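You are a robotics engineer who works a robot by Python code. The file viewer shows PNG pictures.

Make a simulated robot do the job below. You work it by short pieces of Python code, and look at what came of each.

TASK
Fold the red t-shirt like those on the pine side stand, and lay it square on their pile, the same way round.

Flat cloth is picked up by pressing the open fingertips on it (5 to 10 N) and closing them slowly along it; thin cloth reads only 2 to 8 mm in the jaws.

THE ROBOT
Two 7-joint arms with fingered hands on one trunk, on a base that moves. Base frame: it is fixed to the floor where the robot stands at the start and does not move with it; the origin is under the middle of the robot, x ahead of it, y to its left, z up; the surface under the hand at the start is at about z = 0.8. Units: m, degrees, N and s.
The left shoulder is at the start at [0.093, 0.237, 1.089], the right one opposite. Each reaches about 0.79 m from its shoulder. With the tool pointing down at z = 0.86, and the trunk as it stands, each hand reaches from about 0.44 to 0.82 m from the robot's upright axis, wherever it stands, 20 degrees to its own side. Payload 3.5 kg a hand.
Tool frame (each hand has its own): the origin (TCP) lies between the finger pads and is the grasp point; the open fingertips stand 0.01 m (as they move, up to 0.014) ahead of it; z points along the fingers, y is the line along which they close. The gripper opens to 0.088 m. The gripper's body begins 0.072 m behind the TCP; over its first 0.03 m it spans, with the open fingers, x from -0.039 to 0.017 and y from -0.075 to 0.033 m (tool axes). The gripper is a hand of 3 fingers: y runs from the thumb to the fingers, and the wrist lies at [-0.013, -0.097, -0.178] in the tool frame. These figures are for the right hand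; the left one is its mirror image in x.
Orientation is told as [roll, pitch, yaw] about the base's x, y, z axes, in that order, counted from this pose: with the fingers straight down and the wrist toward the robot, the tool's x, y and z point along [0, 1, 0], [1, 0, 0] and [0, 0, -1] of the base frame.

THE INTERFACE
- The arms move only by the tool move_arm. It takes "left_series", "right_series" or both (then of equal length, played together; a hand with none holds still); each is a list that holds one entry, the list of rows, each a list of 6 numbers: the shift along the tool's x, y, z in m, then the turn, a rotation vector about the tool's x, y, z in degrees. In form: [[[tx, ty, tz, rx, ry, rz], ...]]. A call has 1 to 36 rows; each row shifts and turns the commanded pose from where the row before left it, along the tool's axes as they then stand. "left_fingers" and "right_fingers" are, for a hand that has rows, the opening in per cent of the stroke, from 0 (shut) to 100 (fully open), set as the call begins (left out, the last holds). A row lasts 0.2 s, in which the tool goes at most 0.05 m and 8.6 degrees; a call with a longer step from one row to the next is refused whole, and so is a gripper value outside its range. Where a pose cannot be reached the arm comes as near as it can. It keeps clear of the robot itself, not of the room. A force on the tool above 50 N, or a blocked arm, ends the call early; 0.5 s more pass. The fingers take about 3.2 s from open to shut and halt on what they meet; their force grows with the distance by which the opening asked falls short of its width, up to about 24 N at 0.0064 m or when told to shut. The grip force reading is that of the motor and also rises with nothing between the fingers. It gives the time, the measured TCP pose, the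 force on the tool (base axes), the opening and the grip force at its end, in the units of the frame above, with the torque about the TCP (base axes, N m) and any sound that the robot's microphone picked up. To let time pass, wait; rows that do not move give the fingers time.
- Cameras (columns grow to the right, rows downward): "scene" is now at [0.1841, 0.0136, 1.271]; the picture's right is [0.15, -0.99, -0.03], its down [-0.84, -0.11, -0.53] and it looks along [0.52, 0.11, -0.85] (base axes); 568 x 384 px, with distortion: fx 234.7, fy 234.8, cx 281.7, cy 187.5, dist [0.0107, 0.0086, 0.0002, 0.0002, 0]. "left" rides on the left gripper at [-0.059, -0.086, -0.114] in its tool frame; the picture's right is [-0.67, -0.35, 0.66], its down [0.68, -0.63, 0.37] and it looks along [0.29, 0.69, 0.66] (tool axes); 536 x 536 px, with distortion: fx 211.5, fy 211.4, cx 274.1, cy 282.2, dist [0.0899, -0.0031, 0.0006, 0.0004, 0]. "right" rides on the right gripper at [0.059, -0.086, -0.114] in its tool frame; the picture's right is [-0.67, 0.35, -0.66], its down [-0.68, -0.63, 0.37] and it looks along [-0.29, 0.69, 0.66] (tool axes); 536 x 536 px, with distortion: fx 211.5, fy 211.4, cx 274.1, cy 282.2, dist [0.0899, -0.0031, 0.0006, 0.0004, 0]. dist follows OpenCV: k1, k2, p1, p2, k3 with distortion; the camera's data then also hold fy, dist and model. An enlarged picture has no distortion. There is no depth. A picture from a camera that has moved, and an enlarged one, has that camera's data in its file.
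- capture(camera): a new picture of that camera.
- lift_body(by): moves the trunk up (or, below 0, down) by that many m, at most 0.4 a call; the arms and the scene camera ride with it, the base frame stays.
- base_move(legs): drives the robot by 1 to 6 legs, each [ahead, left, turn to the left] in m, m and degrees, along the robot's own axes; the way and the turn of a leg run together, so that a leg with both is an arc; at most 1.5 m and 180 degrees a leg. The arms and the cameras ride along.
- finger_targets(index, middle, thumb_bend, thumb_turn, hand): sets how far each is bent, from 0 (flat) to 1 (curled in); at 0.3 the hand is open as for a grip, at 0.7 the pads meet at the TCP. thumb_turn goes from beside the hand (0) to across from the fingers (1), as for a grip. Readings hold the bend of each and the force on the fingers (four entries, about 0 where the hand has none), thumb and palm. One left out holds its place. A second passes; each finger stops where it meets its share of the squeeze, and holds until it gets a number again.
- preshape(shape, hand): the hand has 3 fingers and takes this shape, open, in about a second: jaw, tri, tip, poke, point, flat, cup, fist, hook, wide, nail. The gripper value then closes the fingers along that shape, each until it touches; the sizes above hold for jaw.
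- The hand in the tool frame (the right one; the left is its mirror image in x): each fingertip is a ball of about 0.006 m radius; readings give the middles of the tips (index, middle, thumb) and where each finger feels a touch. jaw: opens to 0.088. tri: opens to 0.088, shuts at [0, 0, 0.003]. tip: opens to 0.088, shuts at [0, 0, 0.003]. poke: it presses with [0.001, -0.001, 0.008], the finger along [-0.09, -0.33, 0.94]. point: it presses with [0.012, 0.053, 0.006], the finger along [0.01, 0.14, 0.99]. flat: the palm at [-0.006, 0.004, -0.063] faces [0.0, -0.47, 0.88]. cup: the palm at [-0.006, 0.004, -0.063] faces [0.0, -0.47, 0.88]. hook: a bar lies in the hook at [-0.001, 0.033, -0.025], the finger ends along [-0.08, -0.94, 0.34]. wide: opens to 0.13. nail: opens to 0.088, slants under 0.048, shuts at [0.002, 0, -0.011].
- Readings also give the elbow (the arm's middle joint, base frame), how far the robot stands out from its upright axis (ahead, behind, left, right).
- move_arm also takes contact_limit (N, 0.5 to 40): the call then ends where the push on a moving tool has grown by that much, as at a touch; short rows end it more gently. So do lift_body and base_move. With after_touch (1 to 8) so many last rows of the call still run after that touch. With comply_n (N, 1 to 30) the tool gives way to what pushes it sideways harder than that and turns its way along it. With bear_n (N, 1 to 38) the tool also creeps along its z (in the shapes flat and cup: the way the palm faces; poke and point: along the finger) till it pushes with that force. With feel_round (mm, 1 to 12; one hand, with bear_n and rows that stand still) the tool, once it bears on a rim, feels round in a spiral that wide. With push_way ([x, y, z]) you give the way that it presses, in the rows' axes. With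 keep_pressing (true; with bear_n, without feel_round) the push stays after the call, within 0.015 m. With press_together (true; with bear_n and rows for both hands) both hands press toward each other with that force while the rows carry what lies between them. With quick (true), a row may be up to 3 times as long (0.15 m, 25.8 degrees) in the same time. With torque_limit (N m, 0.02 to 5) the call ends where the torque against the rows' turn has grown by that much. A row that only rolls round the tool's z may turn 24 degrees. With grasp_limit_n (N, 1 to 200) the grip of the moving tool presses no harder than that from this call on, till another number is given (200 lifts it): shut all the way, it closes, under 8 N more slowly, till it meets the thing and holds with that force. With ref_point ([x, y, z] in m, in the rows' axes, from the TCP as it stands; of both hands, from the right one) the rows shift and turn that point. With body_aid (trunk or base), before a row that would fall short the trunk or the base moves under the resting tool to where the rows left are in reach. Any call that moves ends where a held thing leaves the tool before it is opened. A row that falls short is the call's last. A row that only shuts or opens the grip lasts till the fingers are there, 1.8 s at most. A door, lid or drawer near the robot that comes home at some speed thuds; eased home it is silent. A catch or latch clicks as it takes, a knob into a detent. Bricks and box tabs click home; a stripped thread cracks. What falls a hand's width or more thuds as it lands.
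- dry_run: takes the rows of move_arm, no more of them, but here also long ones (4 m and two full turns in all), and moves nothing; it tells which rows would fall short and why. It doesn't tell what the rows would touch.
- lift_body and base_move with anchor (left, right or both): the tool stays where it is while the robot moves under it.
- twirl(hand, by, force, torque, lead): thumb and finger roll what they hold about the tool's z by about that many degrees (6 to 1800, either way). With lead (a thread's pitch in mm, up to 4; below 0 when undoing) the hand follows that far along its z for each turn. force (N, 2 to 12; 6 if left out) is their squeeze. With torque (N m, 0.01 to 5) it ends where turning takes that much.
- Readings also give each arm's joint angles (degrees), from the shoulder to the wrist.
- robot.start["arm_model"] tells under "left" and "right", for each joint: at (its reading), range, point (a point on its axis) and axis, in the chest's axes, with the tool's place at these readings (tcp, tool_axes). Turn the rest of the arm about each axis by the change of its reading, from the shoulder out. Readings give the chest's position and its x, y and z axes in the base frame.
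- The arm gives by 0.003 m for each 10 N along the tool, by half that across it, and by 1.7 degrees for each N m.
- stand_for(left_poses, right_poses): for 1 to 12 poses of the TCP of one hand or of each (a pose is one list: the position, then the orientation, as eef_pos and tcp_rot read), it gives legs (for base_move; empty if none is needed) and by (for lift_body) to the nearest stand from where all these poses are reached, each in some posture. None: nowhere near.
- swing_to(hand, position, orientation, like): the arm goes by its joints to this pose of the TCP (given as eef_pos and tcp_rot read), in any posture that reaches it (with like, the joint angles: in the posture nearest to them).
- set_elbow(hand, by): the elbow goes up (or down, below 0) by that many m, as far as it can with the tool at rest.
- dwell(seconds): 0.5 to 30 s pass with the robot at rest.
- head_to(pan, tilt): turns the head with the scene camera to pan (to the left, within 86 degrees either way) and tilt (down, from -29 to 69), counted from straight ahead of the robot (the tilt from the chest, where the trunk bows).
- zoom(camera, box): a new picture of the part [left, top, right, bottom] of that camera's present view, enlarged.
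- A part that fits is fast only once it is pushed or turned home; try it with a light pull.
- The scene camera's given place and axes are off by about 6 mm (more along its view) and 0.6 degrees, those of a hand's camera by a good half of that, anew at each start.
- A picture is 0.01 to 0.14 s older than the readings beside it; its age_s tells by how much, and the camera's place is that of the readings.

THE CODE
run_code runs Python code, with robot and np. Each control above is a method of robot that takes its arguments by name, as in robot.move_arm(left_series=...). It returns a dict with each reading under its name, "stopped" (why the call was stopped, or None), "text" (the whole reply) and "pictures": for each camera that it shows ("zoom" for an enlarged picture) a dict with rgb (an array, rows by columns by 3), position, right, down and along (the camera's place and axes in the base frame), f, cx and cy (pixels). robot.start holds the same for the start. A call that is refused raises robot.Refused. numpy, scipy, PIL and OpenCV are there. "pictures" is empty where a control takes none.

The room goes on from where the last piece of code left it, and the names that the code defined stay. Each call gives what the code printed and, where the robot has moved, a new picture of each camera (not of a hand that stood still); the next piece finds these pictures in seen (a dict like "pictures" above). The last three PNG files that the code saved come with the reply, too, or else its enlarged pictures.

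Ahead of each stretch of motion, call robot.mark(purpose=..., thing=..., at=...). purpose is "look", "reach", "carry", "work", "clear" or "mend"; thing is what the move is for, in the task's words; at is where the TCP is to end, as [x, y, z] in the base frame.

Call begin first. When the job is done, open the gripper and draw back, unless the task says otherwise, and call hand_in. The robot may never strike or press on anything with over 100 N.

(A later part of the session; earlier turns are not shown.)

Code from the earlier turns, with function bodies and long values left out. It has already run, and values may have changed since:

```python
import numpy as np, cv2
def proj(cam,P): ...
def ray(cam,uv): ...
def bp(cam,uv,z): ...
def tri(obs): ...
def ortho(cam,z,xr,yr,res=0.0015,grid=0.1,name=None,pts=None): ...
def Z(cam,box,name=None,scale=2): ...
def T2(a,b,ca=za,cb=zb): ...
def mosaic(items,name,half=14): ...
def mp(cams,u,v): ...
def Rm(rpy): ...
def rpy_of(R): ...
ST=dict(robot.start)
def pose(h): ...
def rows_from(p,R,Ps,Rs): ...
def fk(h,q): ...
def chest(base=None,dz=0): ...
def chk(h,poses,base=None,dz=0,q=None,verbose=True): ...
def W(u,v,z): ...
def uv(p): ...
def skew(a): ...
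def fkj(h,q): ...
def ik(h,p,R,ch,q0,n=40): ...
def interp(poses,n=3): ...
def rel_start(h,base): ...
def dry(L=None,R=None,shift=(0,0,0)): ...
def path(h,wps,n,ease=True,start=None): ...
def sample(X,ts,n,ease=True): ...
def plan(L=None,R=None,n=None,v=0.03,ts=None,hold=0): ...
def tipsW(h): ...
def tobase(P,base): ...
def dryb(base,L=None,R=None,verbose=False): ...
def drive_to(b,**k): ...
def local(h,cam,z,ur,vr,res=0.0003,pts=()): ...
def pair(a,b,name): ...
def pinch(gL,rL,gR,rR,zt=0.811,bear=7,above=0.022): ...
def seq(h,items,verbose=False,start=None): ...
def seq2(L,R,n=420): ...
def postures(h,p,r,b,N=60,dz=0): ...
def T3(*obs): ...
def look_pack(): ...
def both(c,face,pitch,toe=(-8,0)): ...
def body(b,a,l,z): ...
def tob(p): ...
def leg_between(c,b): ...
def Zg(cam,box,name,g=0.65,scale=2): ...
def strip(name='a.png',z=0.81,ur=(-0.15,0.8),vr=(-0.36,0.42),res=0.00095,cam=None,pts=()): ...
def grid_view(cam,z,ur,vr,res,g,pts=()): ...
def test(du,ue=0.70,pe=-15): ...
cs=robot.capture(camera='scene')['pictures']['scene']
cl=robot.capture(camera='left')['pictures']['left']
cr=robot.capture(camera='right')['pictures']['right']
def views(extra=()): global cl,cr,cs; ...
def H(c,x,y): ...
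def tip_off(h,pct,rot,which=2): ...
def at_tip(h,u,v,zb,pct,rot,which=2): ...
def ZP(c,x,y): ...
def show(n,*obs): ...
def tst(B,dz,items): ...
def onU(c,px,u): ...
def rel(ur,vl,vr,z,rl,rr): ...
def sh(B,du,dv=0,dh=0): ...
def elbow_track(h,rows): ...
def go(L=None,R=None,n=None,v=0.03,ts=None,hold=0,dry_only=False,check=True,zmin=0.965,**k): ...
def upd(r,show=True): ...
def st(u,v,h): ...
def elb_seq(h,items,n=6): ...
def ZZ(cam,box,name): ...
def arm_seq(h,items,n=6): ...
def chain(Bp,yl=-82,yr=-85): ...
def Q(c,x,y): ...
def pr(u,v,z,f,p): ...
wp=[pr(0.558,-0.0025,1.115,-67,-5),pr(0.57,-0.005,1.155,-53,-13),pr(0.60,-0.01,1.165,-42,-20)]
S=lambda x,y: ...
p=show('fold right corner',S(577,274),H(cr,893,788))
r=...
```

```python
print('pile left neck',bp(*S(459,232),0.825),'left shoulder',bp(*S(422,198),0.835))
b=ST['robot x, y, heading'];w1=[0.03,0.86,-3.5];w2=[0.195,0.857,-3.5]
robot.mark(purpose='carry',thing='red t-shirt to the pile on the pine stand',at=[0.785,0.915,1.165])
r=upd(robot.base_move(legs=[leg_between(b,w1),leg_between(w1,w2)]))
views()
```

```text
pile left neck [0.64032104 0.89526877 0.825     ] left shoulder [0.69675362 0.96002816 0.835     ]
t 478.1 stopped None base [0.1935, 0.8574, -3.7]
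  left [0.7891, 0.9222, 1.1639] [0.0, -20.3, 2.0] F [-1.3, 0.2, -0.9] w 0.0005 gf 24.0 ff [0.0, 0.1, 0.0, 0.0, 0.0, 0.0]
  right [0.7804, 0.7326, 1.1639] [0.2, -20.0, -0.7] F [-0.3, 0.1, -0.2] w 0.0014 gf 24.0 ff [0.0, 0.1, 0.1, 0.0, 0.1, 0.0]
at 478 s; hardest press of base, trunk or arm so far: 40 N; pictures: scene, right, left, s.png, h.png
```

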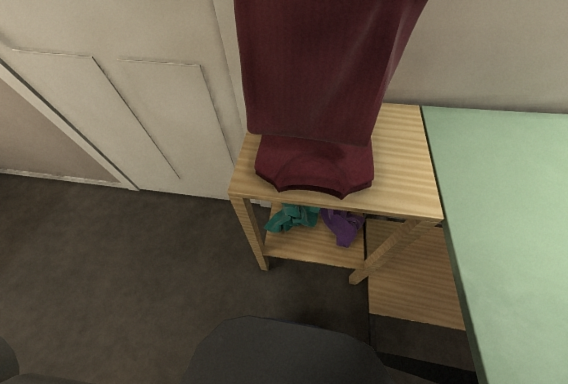

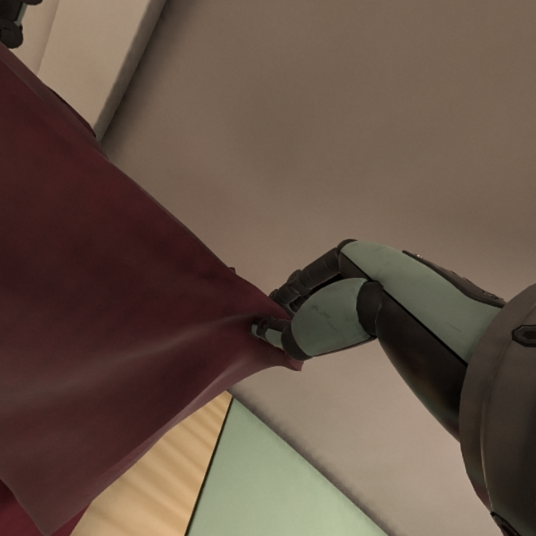

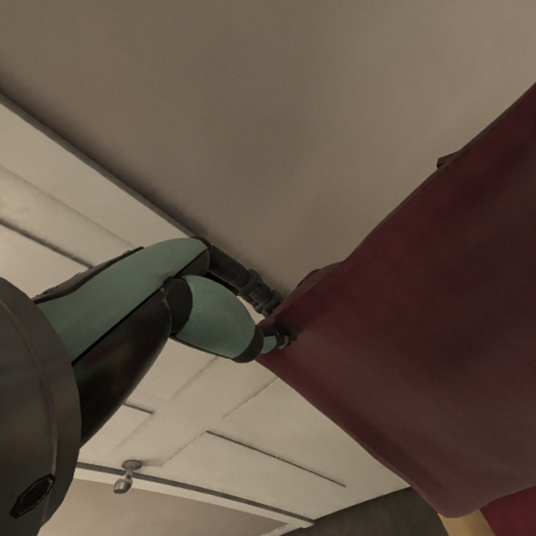

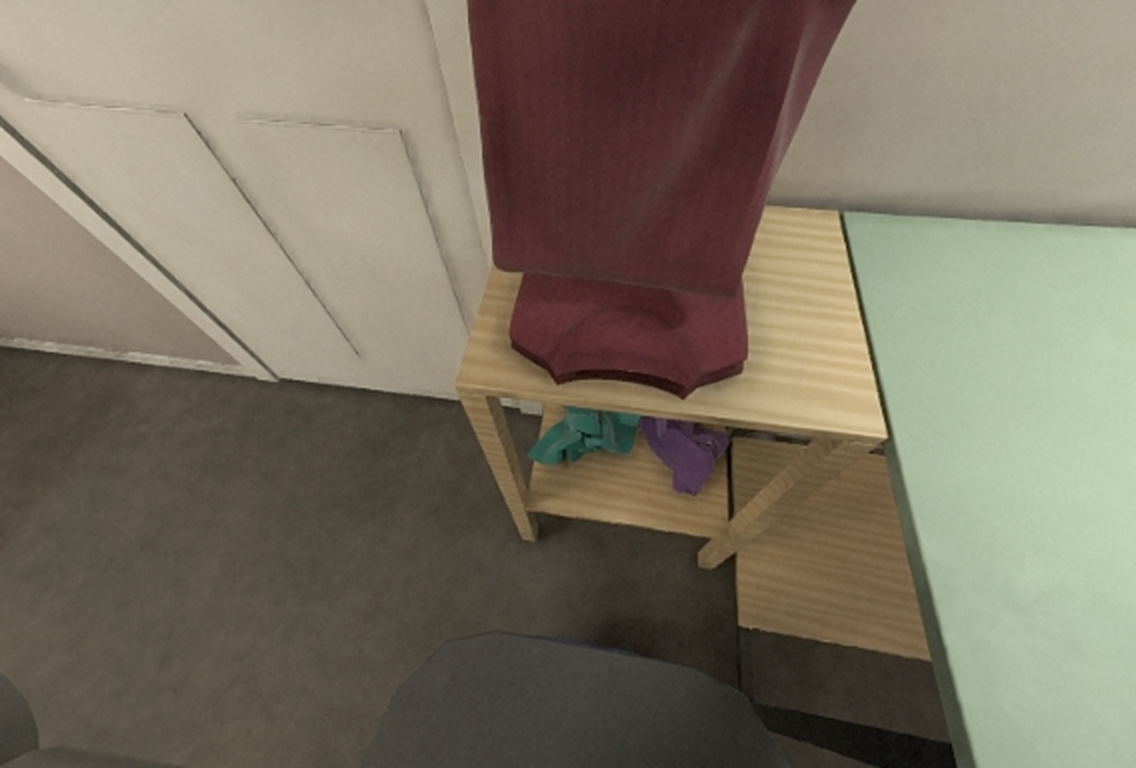

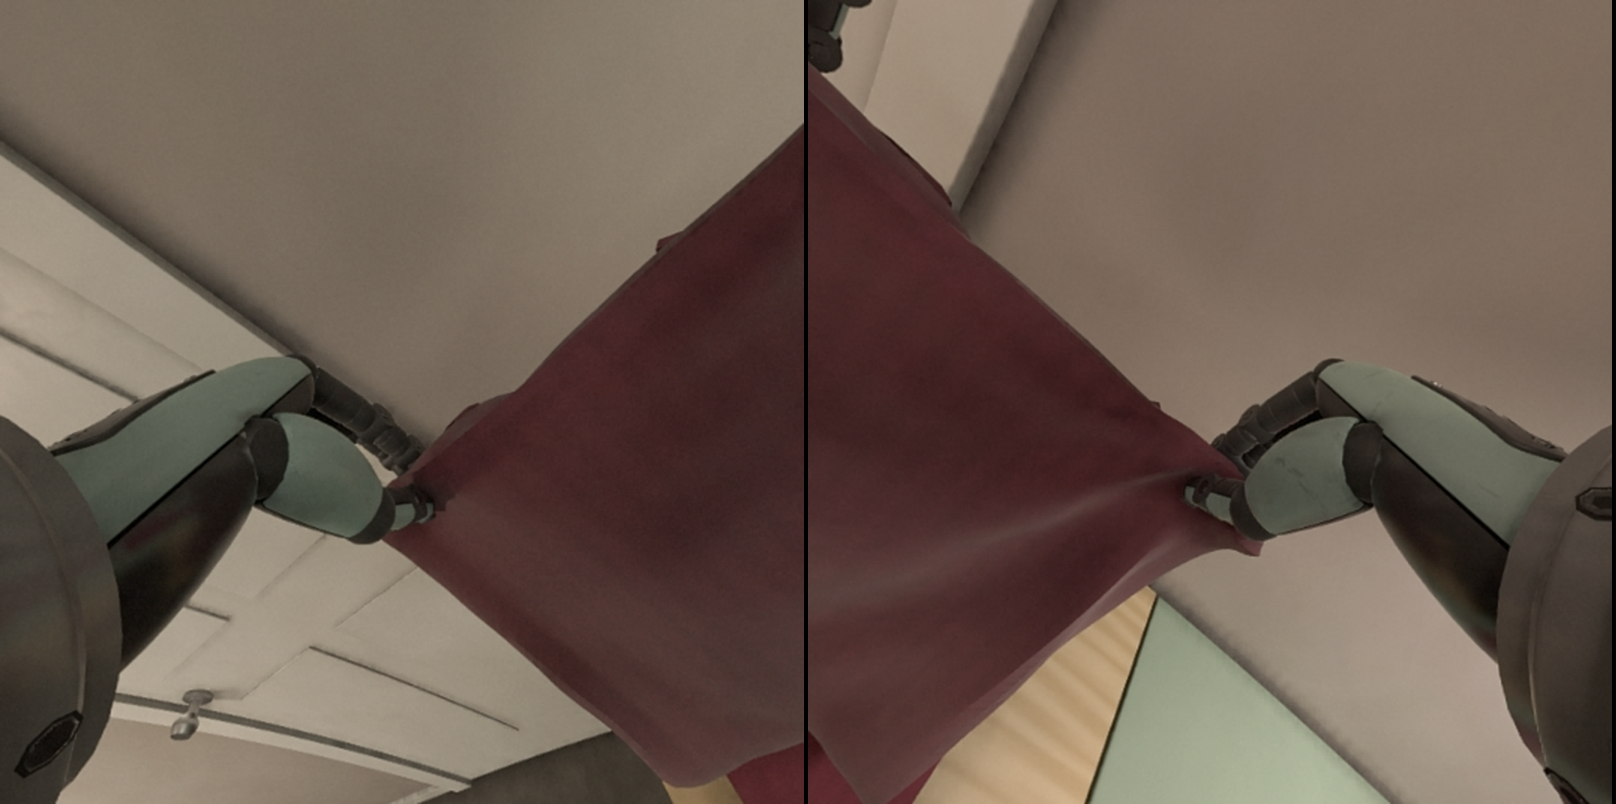

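```python
print('fold L',show('L',S(496,267),H(cl,683,787)));print('fold R',show('R',S(737,296),H(cr,862,803)))
for n,p,z in (('neckL',(558,377),0.825),('neckR',(684,388),0.825),('shL',(511,337),0.835),('shR',(747,355),0.835),('stand back R',(838,210),0.80),('table back L',(845,213),0.802),('stand front R',(886,432),0.80),('stand front L',(456,383),0.8)): print(n,np.round(bp(*S(*p),z),3))
print('right cam: stand/table/wall corner',bp(*H(cr,1157,593),0.801),bp(*H(cr,1390,800),0.802))
print('neck pt',show('n',H(cl,658,243),H(cr,1158,403)))
PA=-3.5;PC=np.array([0.6955,0.8215])
def PP(x,z,pitch,dy=0,face=PA,toe=(5,2)): return both([x,PC[1]+np.tan(np.radians(PA))*(x-PC[0])+dy,z],face,pitch,toe)
b=ST['robot x, y, heading']
wp=[PP(0.93,1.15,-40),PP(0.965,1.13,-42),PP(0.95,1.08,-45),PP(0.89,1.02,-52),PP(0.82,0.96,-60),PP(0.76,0.91,-66),PP(0.74,0.89,-70)]
Ls=[(b,)+w[0] for w in wp];Rs=[(b,)+w[1] for w in wp]
print(seq2(Ls,Rs));arm_seq('left',Ls,3);arm_seq('right',Rs,3)
```

```text
L [-0.429  0.262] 0.898 [[2.2, 0.6], [-5.3, 1.0]]
fold L [0.74463247 0.97426165 0.89785719]
R [-0.177  0.228] 0.893 [[-0.1, 0.0], [0.2, 0.1]]
fold R [0.72387116 0.72140596 0.89302693]
neckL [0.654 0.905 0.825]
neckR [0.649 0.766 0.825]
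shL [0.698 0.964 0.835]
shR [0.691 0.698 0.835]
stand back R [0.982 0.527 0.8  ]
table back L [0.973 0.52  0.802]
stand front R [0.625 0.551 0.8  ]
stand front L [0.652 1.027 0.8  ]
right cam: stand/table/wall corner [0.99242987 0.51234733 0.801     ] [ 0.95644489 -0.14674481  0.802     ]
n [-0.215  0.367] 1.133 [[-0.2, -0.2], [-0.2, 0.2]]
neck pt [0.86037037 0.76566261 1.1330677 ]
every row is in reach
   left [0, -40, 1.5] elbow [0.599 1.146 1.158] wrist [0.747 0.909 1.224] cam [0.798 0.839 1.182] err 0.0 0.0 [105, 44, -65, 80, 50, -83, 95]
   left [0, -42, 1.5] elbow [0.604 1.129 1.145] wrist [0.78  0.907 1.197] cam [0.832 0.837 1.157] err 0.0 0.0 [104, 40, -67, 71, 43, -73, 93]
   left [0, -45, 1.5] elbow [0.604 1.147 1.114] wrist [0.761 0.908 1.137] cam [0.816 0.838 1.1  ] err 0.0 0.0 [98, 42, -68, 80, 34, -77, 103]
   left [0, -52, 1.5] elbow [0.593 1.18  1.063] wrist [0.696 0.911 1.053] cam [0.755 0.841 1.022] err 0.0 0.0 [87, 45, -70, 98, 21, -91, 118]
   left [0, -60, 1.5] elbow [0.573 1.196 1.002] wrist [0.623 0.916 0.965] cam [0.686 0.846 0.943] err 0.0 0.0 [74, 44, -73, 111, 7, -106, 129]
   left [0, -66, 1.5] elbow [0.548 1.201 0.95 ] wrist [0.564 0.919 0.894] cam [0.628 0.849 0.878] err 0.0 0.0 [64, 41, -79, 115, -6, -117, 136]
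   left [0, -70, 1.5] elbow [0.536 1.199 0.931] wrist [0.545 0.921 0.86 ] cam [0.611 0.851 0.848] err 0.0 0.0 [61, 40, -82, 113, -13, -120, 140]
   right [0, -40, -1.5] elbow [0.556 0.5   1.134] wrist [0.736 0.705 1.224] cam [0.787 0.775 1.182] err 0.0 0.0 [99, 46, -56, 82, 49, -75, 83]
   right [0, -42, -1.5] elbow [0.563 0.516 1.122] wrist [0.768 0.703 1.197] cam [0.821 0.773 1.157] err 0.0 0.0 [98, 42, -58, 73, 41, -66, 81]
   right [0, -45, -1.5] elbow [0.557 0.497 1.086] wrist [0.75  0.704 1.137] cam [0.804 0.774 1.1  ] err 0.0 0.0 [91, 44, -58, 82, 30, -67, 90]
   right [0, -52, -1.5] elbow [0.532 0.465 1.028] wrist [0.684 0.708 1.053] cam [0.743 0.778 1.022] err 0.0 0.0 [77, 46, -58, 101, 14, -77, 104]
   right [0, -60, -1.5] elbow [0.497 0.449 0.967] wrist [0.612 0.712 0.965] cam [0.674 0.782 0.943] err 0.0 0.0 [63, 46, -62, 113, -6, -87, 115]
   right [0, -66, -1.5] elbow [0.462 0.445 0.922] wrist [0.552 0.716 0.894] cam [0.617 0.786 0.878] err 0.0 0.0 [53, 45, -67, 117, -23, -94, 123]
   right [0, -70, -1.5] elbow [0.448 0.447 0.906] wrist [0.534 0.717 0.86 ] cam [0.599 0.787 0.848] err 0.0 0.0 [50, 43, -71, 116, -31, -96, 128]
at 481 s; hardest press of base, trunk or arm so far: 40 N; pictures: scene
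```

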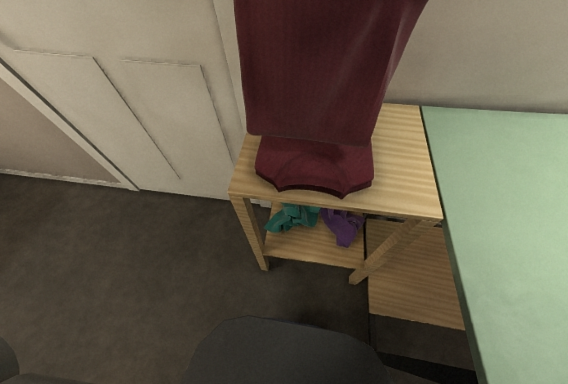

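```python
PC=np.array([0.6955,0.824])
def PP(x,z,pitch,dy=-0.006,face=-3.0,toe=(5,2)): return both([x,PC[1]+np.tan(np.radians(PA))*(x-PC[0])+dy,z],face,pitch,toe)
def go2(wp,**k): return go(L=[w[0] for w in wp],R=[w[1] for w in wp],**k)
robot.mark(purpose='carry',thing='red t-shirt onto the pile: fold to the far edge',at=PP(0.965,1.135,-45)[0][0].tolist())
r=go2([PP(0.86,1.205,-30),PP(0.915,1.205,-38),PP(0.942,1.17,-42),PP(0.962,1.135,-45)],v=0.014)
views()
```

```text
elbow left now [0.563, 1.196, 1.215] lowest [0.604 1.13  1.146] end [0.604 1.13  1.146]
  elbow right now [0.526, 0.473, 1.194] lowest [0.561 0.508 1.117] end [0.561 0.508 1.117]
t 485.5 stopped None base [0.1934, 0.8574, -3.7]
  left [0.965, 0.8976, 1.1361] [-0.1, -45.0, 2.1] F [-0.9, -0.4, -1.2] w 0.0005 gf 24.1 ff [0.0, 0.0, 0.0, 0.0, 0.0, 0.0]
  right [0.9553, 0.708, 1.1368] [0.3, -45.0, -1.2] F [-0.3, 0.4, -1.4] w 0.0 gf 24.0 ff [0.0, 0.0, 0.0, 0.0, 0.0, 0.1]
  elbows [0.6, 1.134, 1.148] [0.557, 0.507, 1.116]
at 486 s; hardest press of base, trunk or arm so far: 40 N; pictures: scene, right, left, s.png, h.png
```

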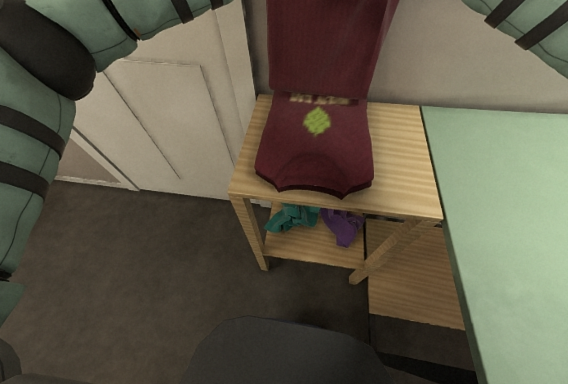

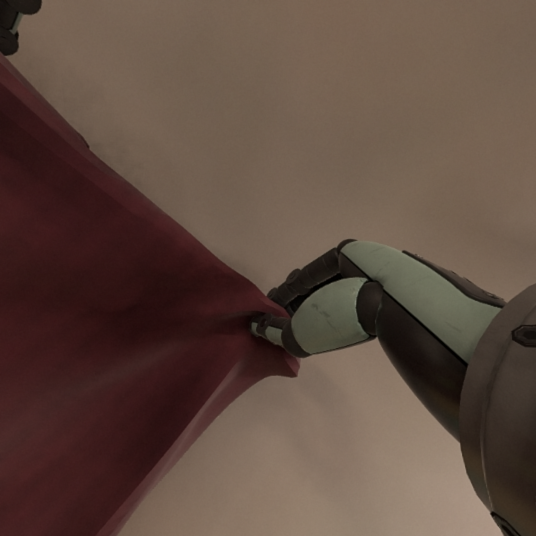

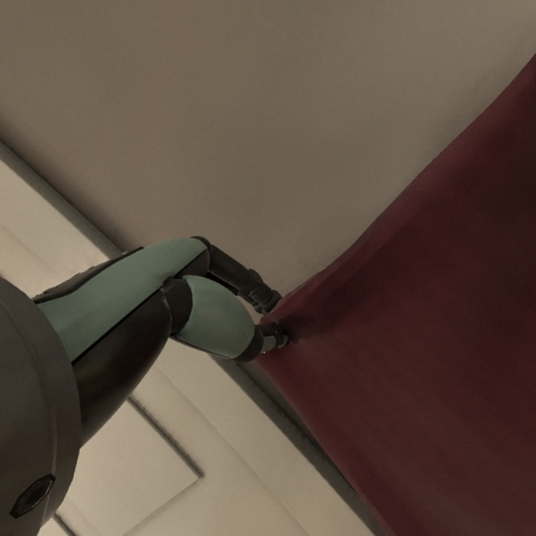

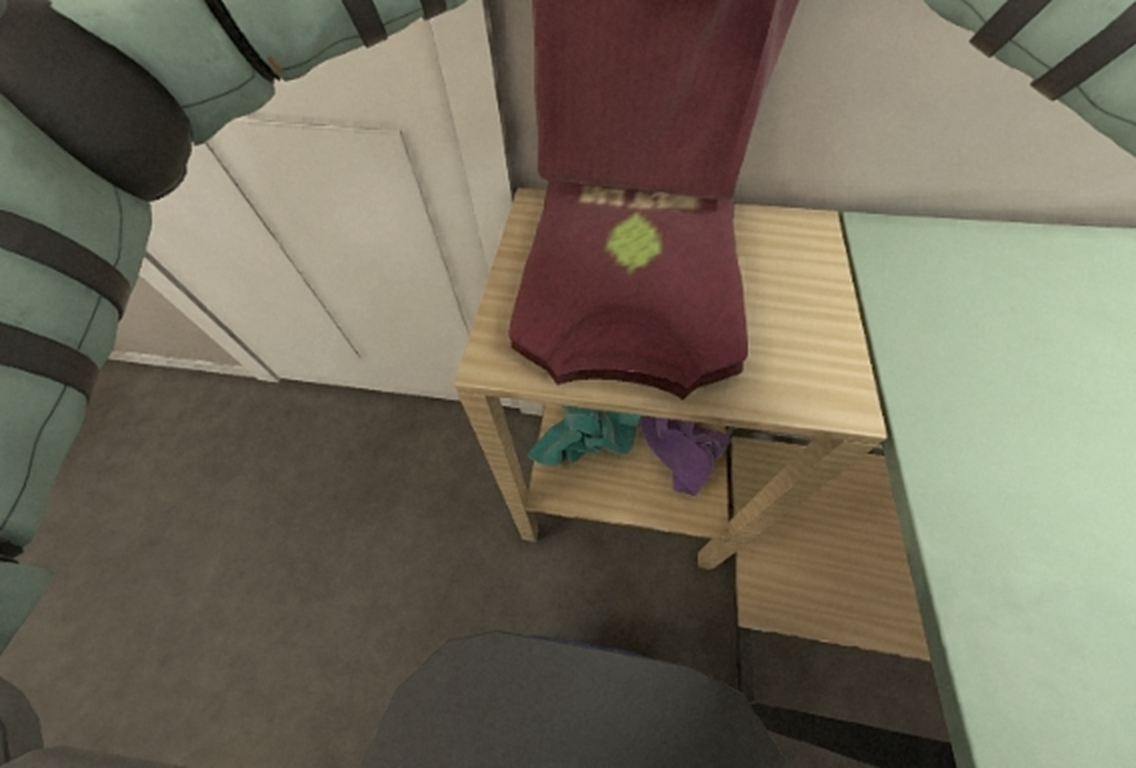

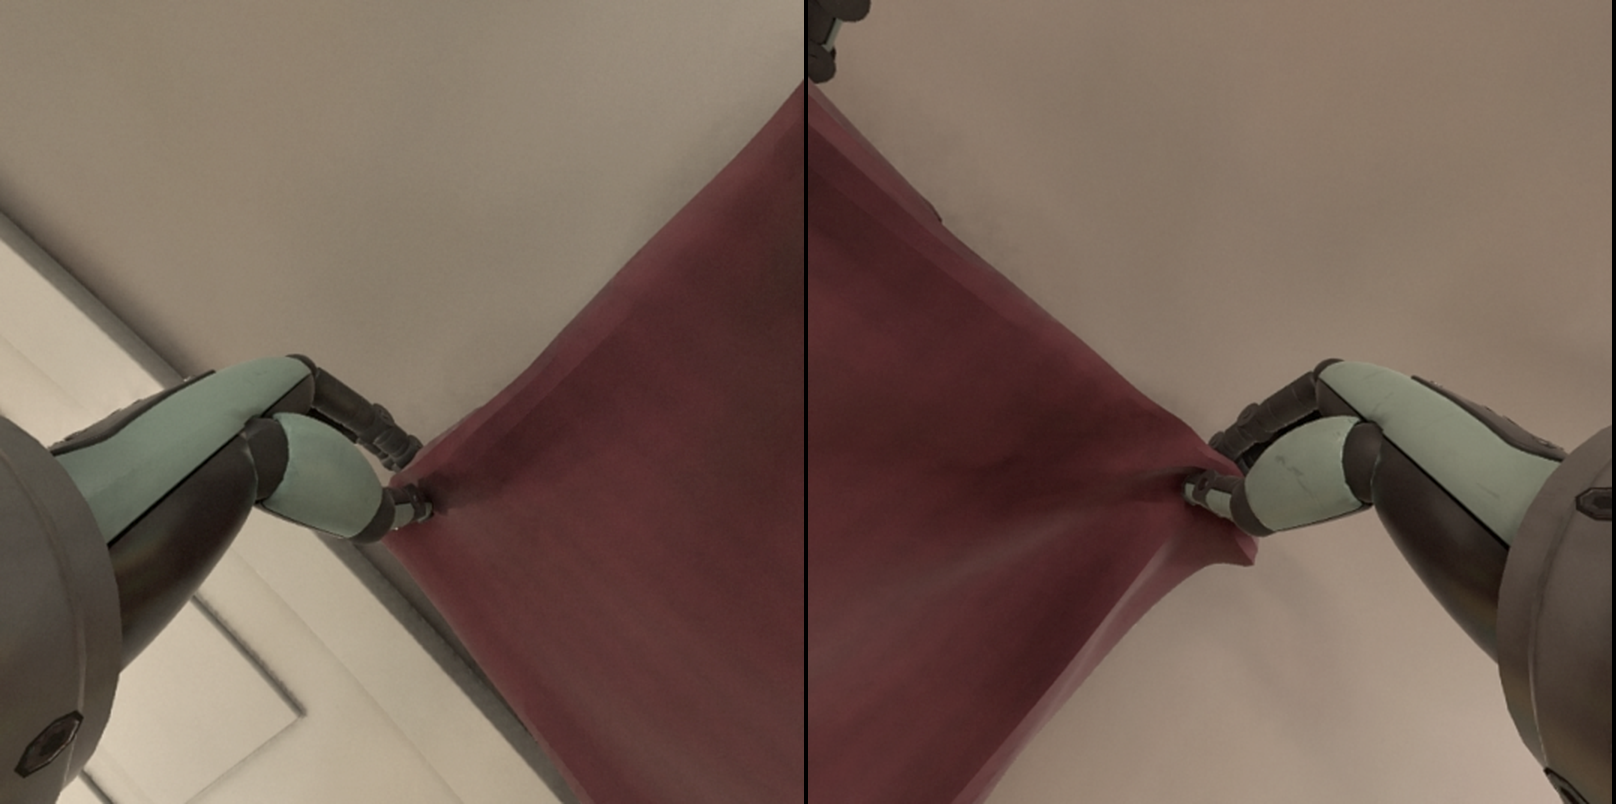

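```python
zs=ZZ('scene',[250,50,390,150],'c.png')
for z in (0.845,0.855,0.865): print(z,np.round(bp(*S(541,179),z),3),np.round(bp(*S(732,198),z),3))
for p in ((516,188),(545,190),(735,204),(838,210)): print(p,np.round(bp(*S(*p),0.80),3))
print('pile far corners px',proj(cs,np.array([[1.002,0.936,0.842],[0.98,0.665,0.842]]))*2)
print(cs['position'])
```

```text
0.845 [0.975 0.96  0.845] [0.945 0.693 0.845]
0.855 [0.961 0.958 0.855] [0.931 0.696 0.855]
0.865 [0.947 0.955 0.865] [0.918 0.7   0.865]
(516, 188) [1.014 1.008 0.8  ]
(545, 190) [1.011 0.961 0.8  ]
(735, 204) [0.99  0.672 0.8  ]
(838, 210) [0.983 0.526 0.8  ]
pile far corners px [[558.79771672 169.25785922]
 [748.62927368 183.42139175]]
[0.3803 0.8584 1.2721]
at 486 s; hardest press of base, trunk or arm so far: 40 N; pictures: c.png
```

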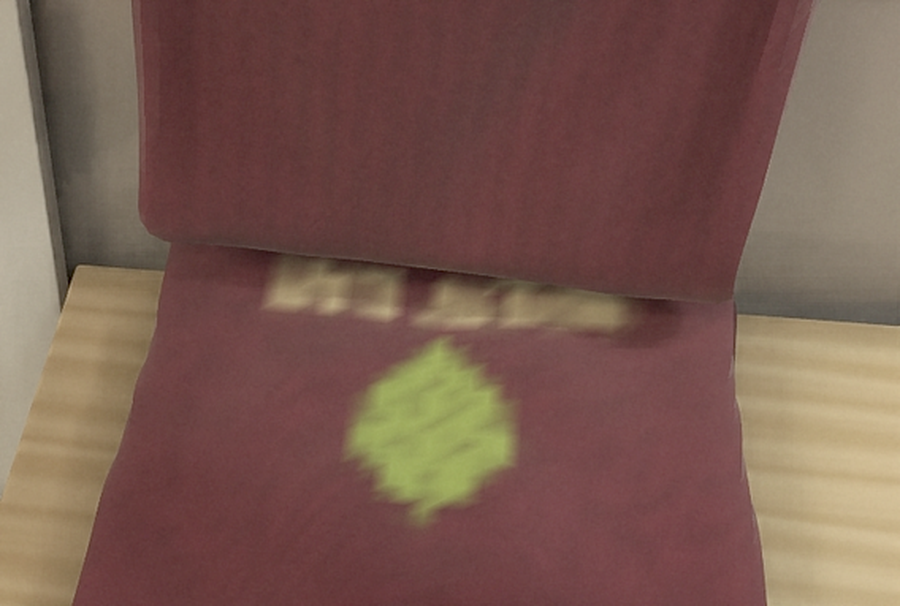

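```python
def rows2(wp):
    kw={}
    for i,h in enumerate(('left','right')):
        p,Rr=pose(h);kw[h+'_series']=[rows_from(p,Rr,[w[i][0] for w in wp],[Rm(w[i][1]) for w in wp])]
    return kw
pts=[(0.953,1.135,-45,-0.008),(0.953,1.133,-45,-0.011),(0.978,1.130,-45,-0.012),(0.978,1.120,-45,-0.012),(0.977,1.100,-45,-0.012),(0.968,1.085,-46,-0.012),(0.95,1.07,-47,-0.011),(0.925,1.05,-49,-0.01),(0.90,1.028,-51,-0.009)]
kw=rows2([PP(x,z,p,dy) for x,z,p,dy in pts])
t=robot.dry_run(**kw)['text'];print(t[:200])
if t.startswith('every'):
    robot.mark(purpose='carry',thing='red t-shirt: lay it on the pile',at=PP(0.90,1.028,-51)[0][0].tolist())
    r=upd(robot.move_arm(**kw))
views();zs=ZZ('scene',[240,20,400,180],'c.png')
```

```text
every row is in reach
left fingertips at the last pose, as now bent (base frame): [[0.91, 0.892, 1.029], [0.914, 0.902, 1.032], [0.901, 0.902, 1.021]]
right fingertips at the last pose, as now bent (b
t 488.2 stopped None base [0.1934, 0.8574, -3.7]
  left [0.9043, 0.8965, 1.0285] [0.1, -51.2, 1.9] F [0.5, 1.5, -1.4] w 0.0005 gf 23.8 ff [0.0, 0.0, 0.0, 0.0, 0.0, 0.0]
  right [0.8943, 0.7077, 1.0277] [-0.1, -50.9, -0.9] F [0.7, 0.5, -0.3] w 0.0 gf 23.8 ff [0.0, 0.0, 0.1, 0.0, 0.0, 0.1]
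at 490 s; hardest press of base, trunk or arm so far: 40 N; pictures: scene, right, left, s.png, h.png, c.png
```

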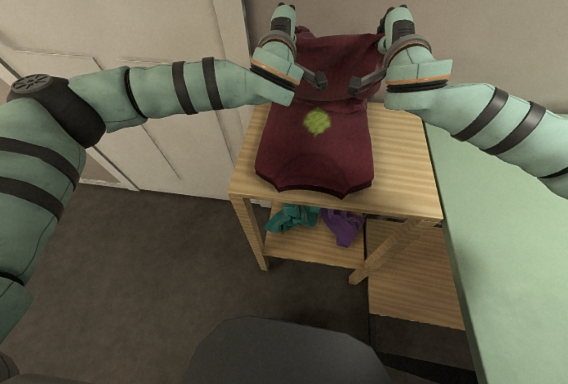

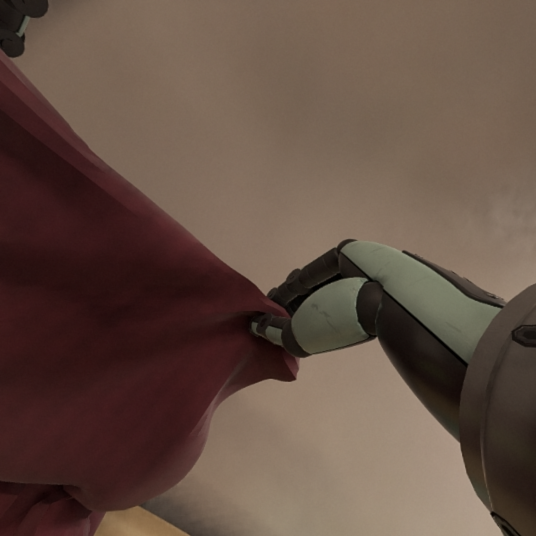

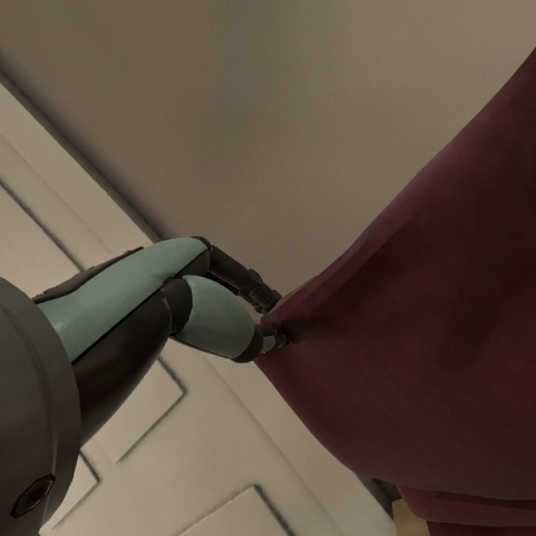

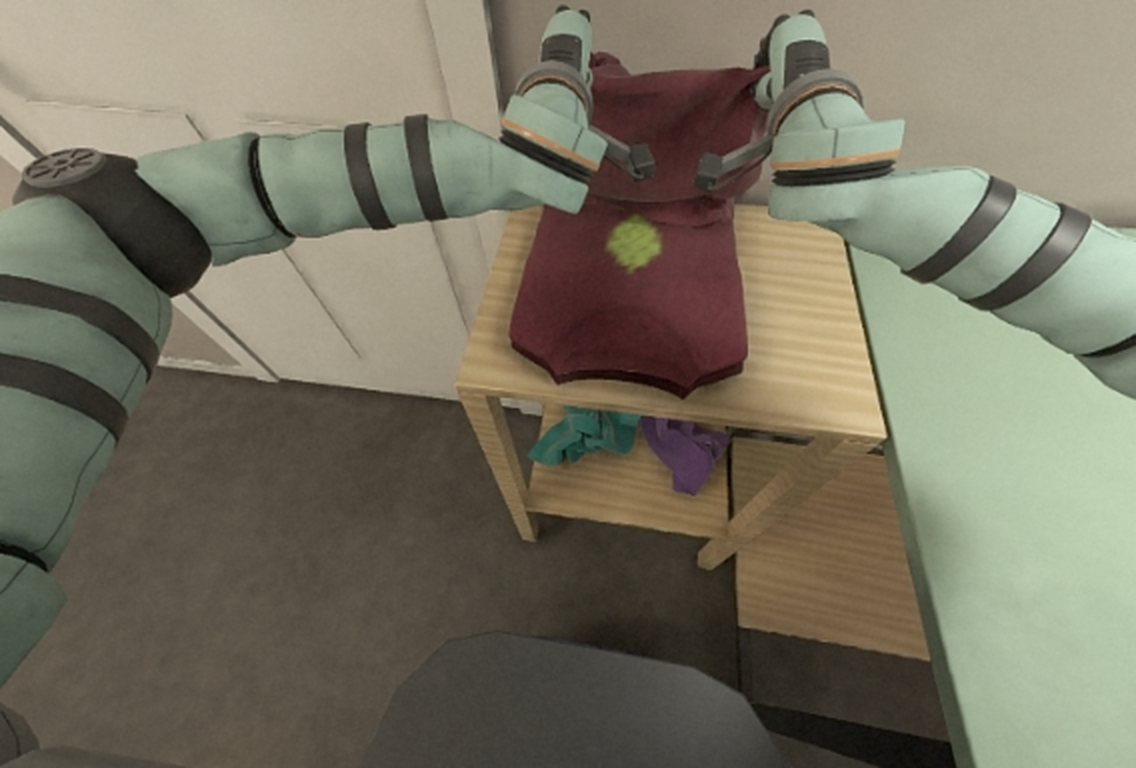

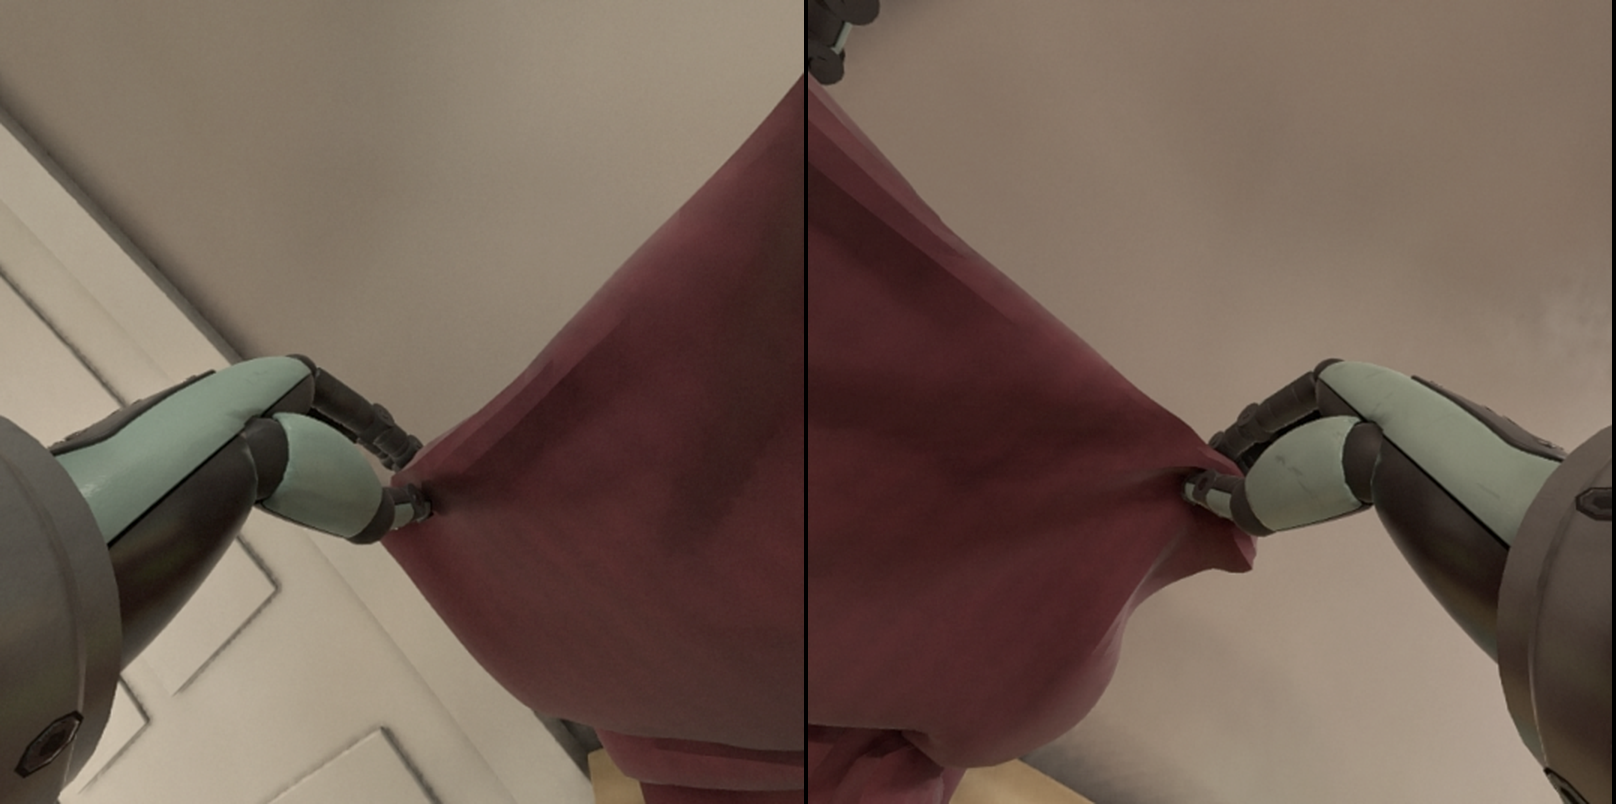

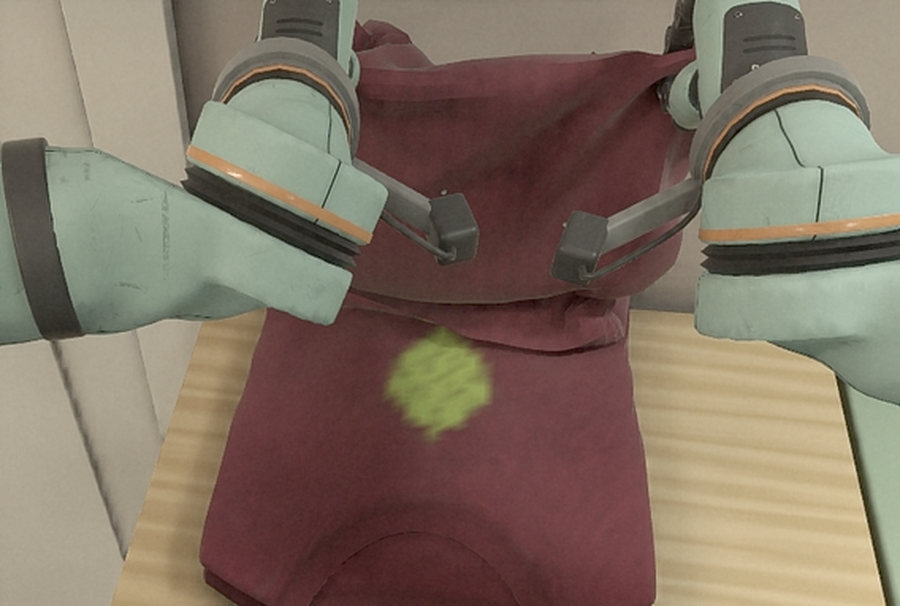

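```python
zs2=ZZ('scene',[270,75,380,135],'c.png');zl=ZZ('left',[376,440,536,536],'a.png');zr=ZZ('right',[0,420,180,536],'b.png')
for p in ((700,227),(730,222),(640,213),(690,200)): print(p,[np.round(bp(*S(*p),z),3) for z in (0.842,0.87)])
for p in ((640,780),(800,785),(700,735),(600,735)): print('L',p,[np.round(bp(*H(cl,*p),z),3) for z in (0.842,0.87)])
```

```text
(700, 227) [array([0.888, 0.738, 0.842]), array([0.855, 0.746, 0.87 ])]
(730, 222) [array([0.9  , 0.698, 0.842]), array([0.866, 0.709, 0.87 ])]
(640, 213) [array([0.912, 0.817, 0.842]), array([0.878, 0.82 , 0.87 ])]
(690, 200) [array([0.942, 0.749, 0.842]), array([0.906, 0.756, 0.87 ])]
L (640, 780) [array([0.951, 0.94 , 0.842]), array([0.923, 0.924, 0.87 ])]
L (800, 785) [array([0.933, 0.876, 0.842]), array([0.908, 0.87 , 0.87 ])]
L (700, 735) [array([0.959, 0.902, 0.842]), array([0.931, 0.891, 0.87 ])]
L (600, 735) [array([0.977, 0.956, 0.842]), array([0.946, 0.938, 0.87 ])]
at 492 s; hardest press of base, trunk or arm so far: 40 N; pictures: c.png, a.png, b.png
```

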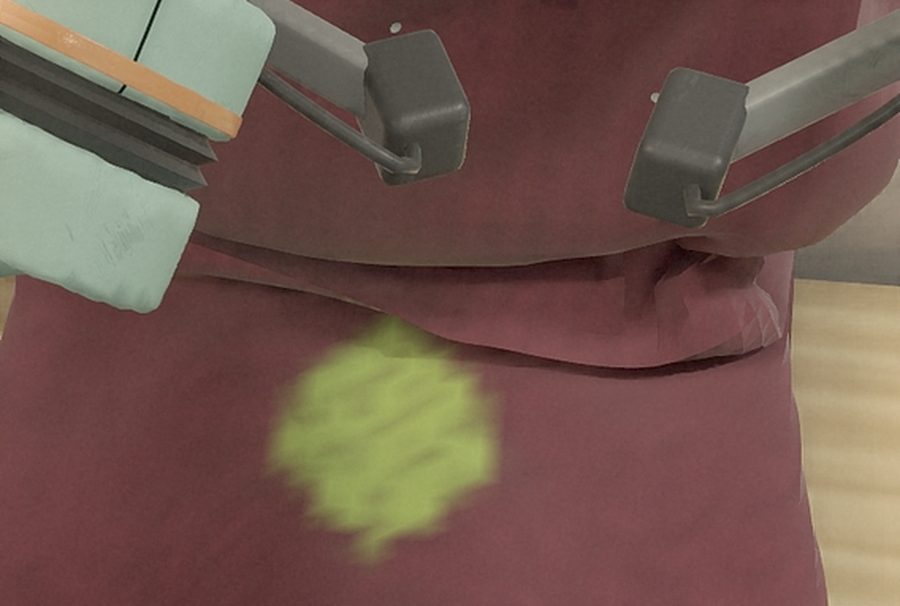

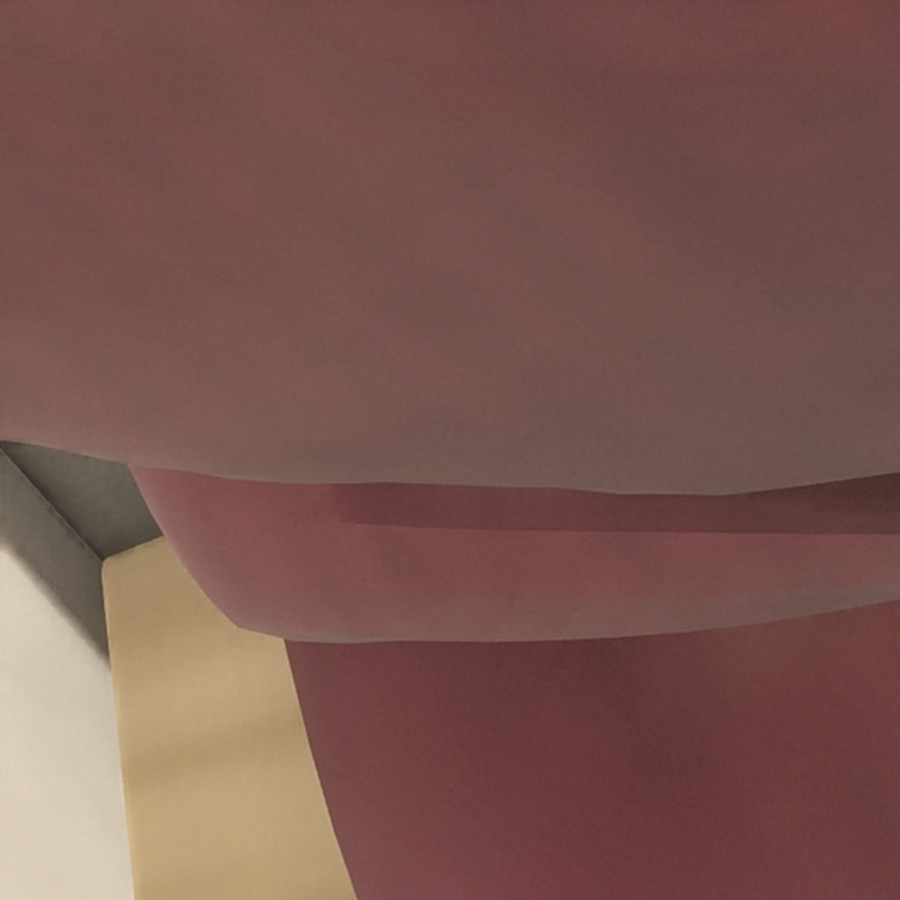

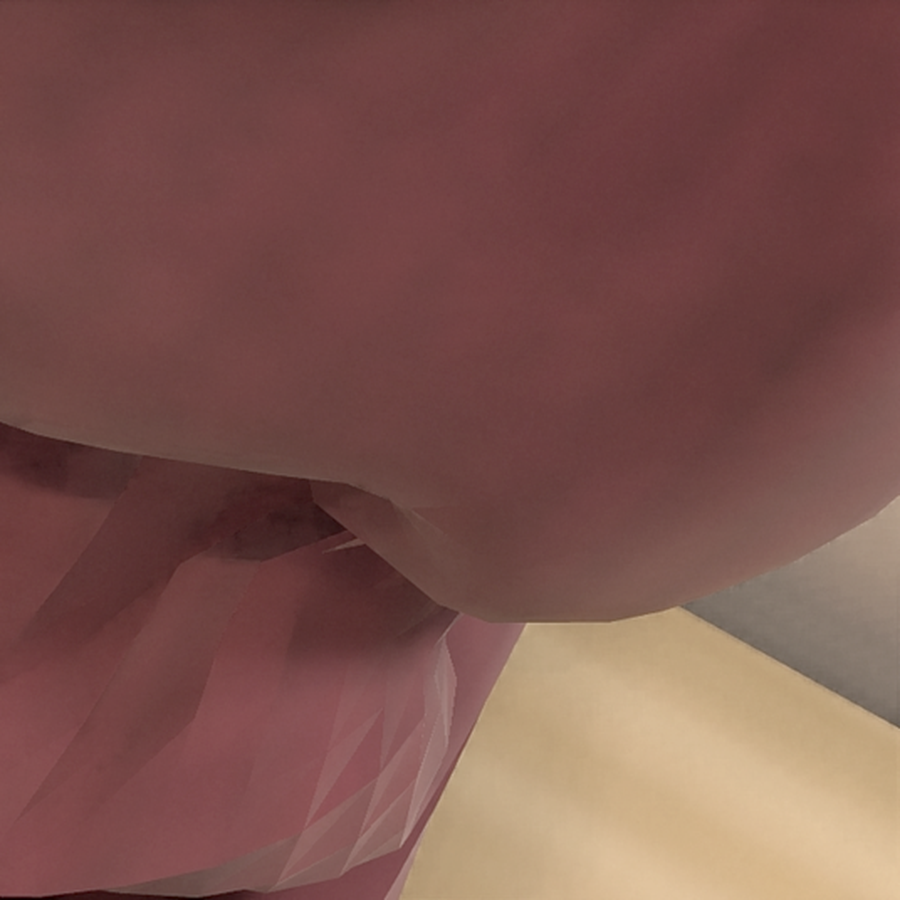

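```python
robot.mark(purpose='mend',thing='red t-shirt: lift it again, its fold end buckled the wrong way',at=PP(0.82,1.165,-25)[0][0].tolist())
r=go2([PP(0.91,1.09,-45,-0.01),PP(0.895,1.155,-36,-0.01),PP(0.82,1.165,-25,-0.01)],v=0.013)
views();zs=ZZ('scene',[220,0,440,220],'c.png')
```

```text
elbow left now [0.594, 1.17, 1.074] lowest [0.596 1.167 1.077] end [0.585 1.167 1.187]
  elbow right now [0.529, 0.464, 1.031] lowest [0.532 0.466 1.034] end [0.537 0.472 1.158]
t 496.3 stopped None base [0.1934, 0.8574, -3.7]
  left [0.826, 0.9009, 1.1651] [-0.2, -25.3, 2.0] F [0.8, 1.2, -1.2] w 0.0005 gf 24.4 ff [0.1, 0.0, 0.0, 0.0, 0.1, 0.0]
  right [0.8152, 0.7122, 1.1649] [-0.3, -25.5, -0.8] F [1.6, -0.1, -1.2] w 0.0 gf 24.2 ff [0.0, 0.0, 0.0, 0.0, 0.0, 0.1]
  elbows [0.583, 1.168, 1.187] [0.534, 0.471, 1.16]
at 498 s; hardest press of base, trunk or arm so far: 40 N; pictures: scene, right, left, s.png, h.png, c.png
```

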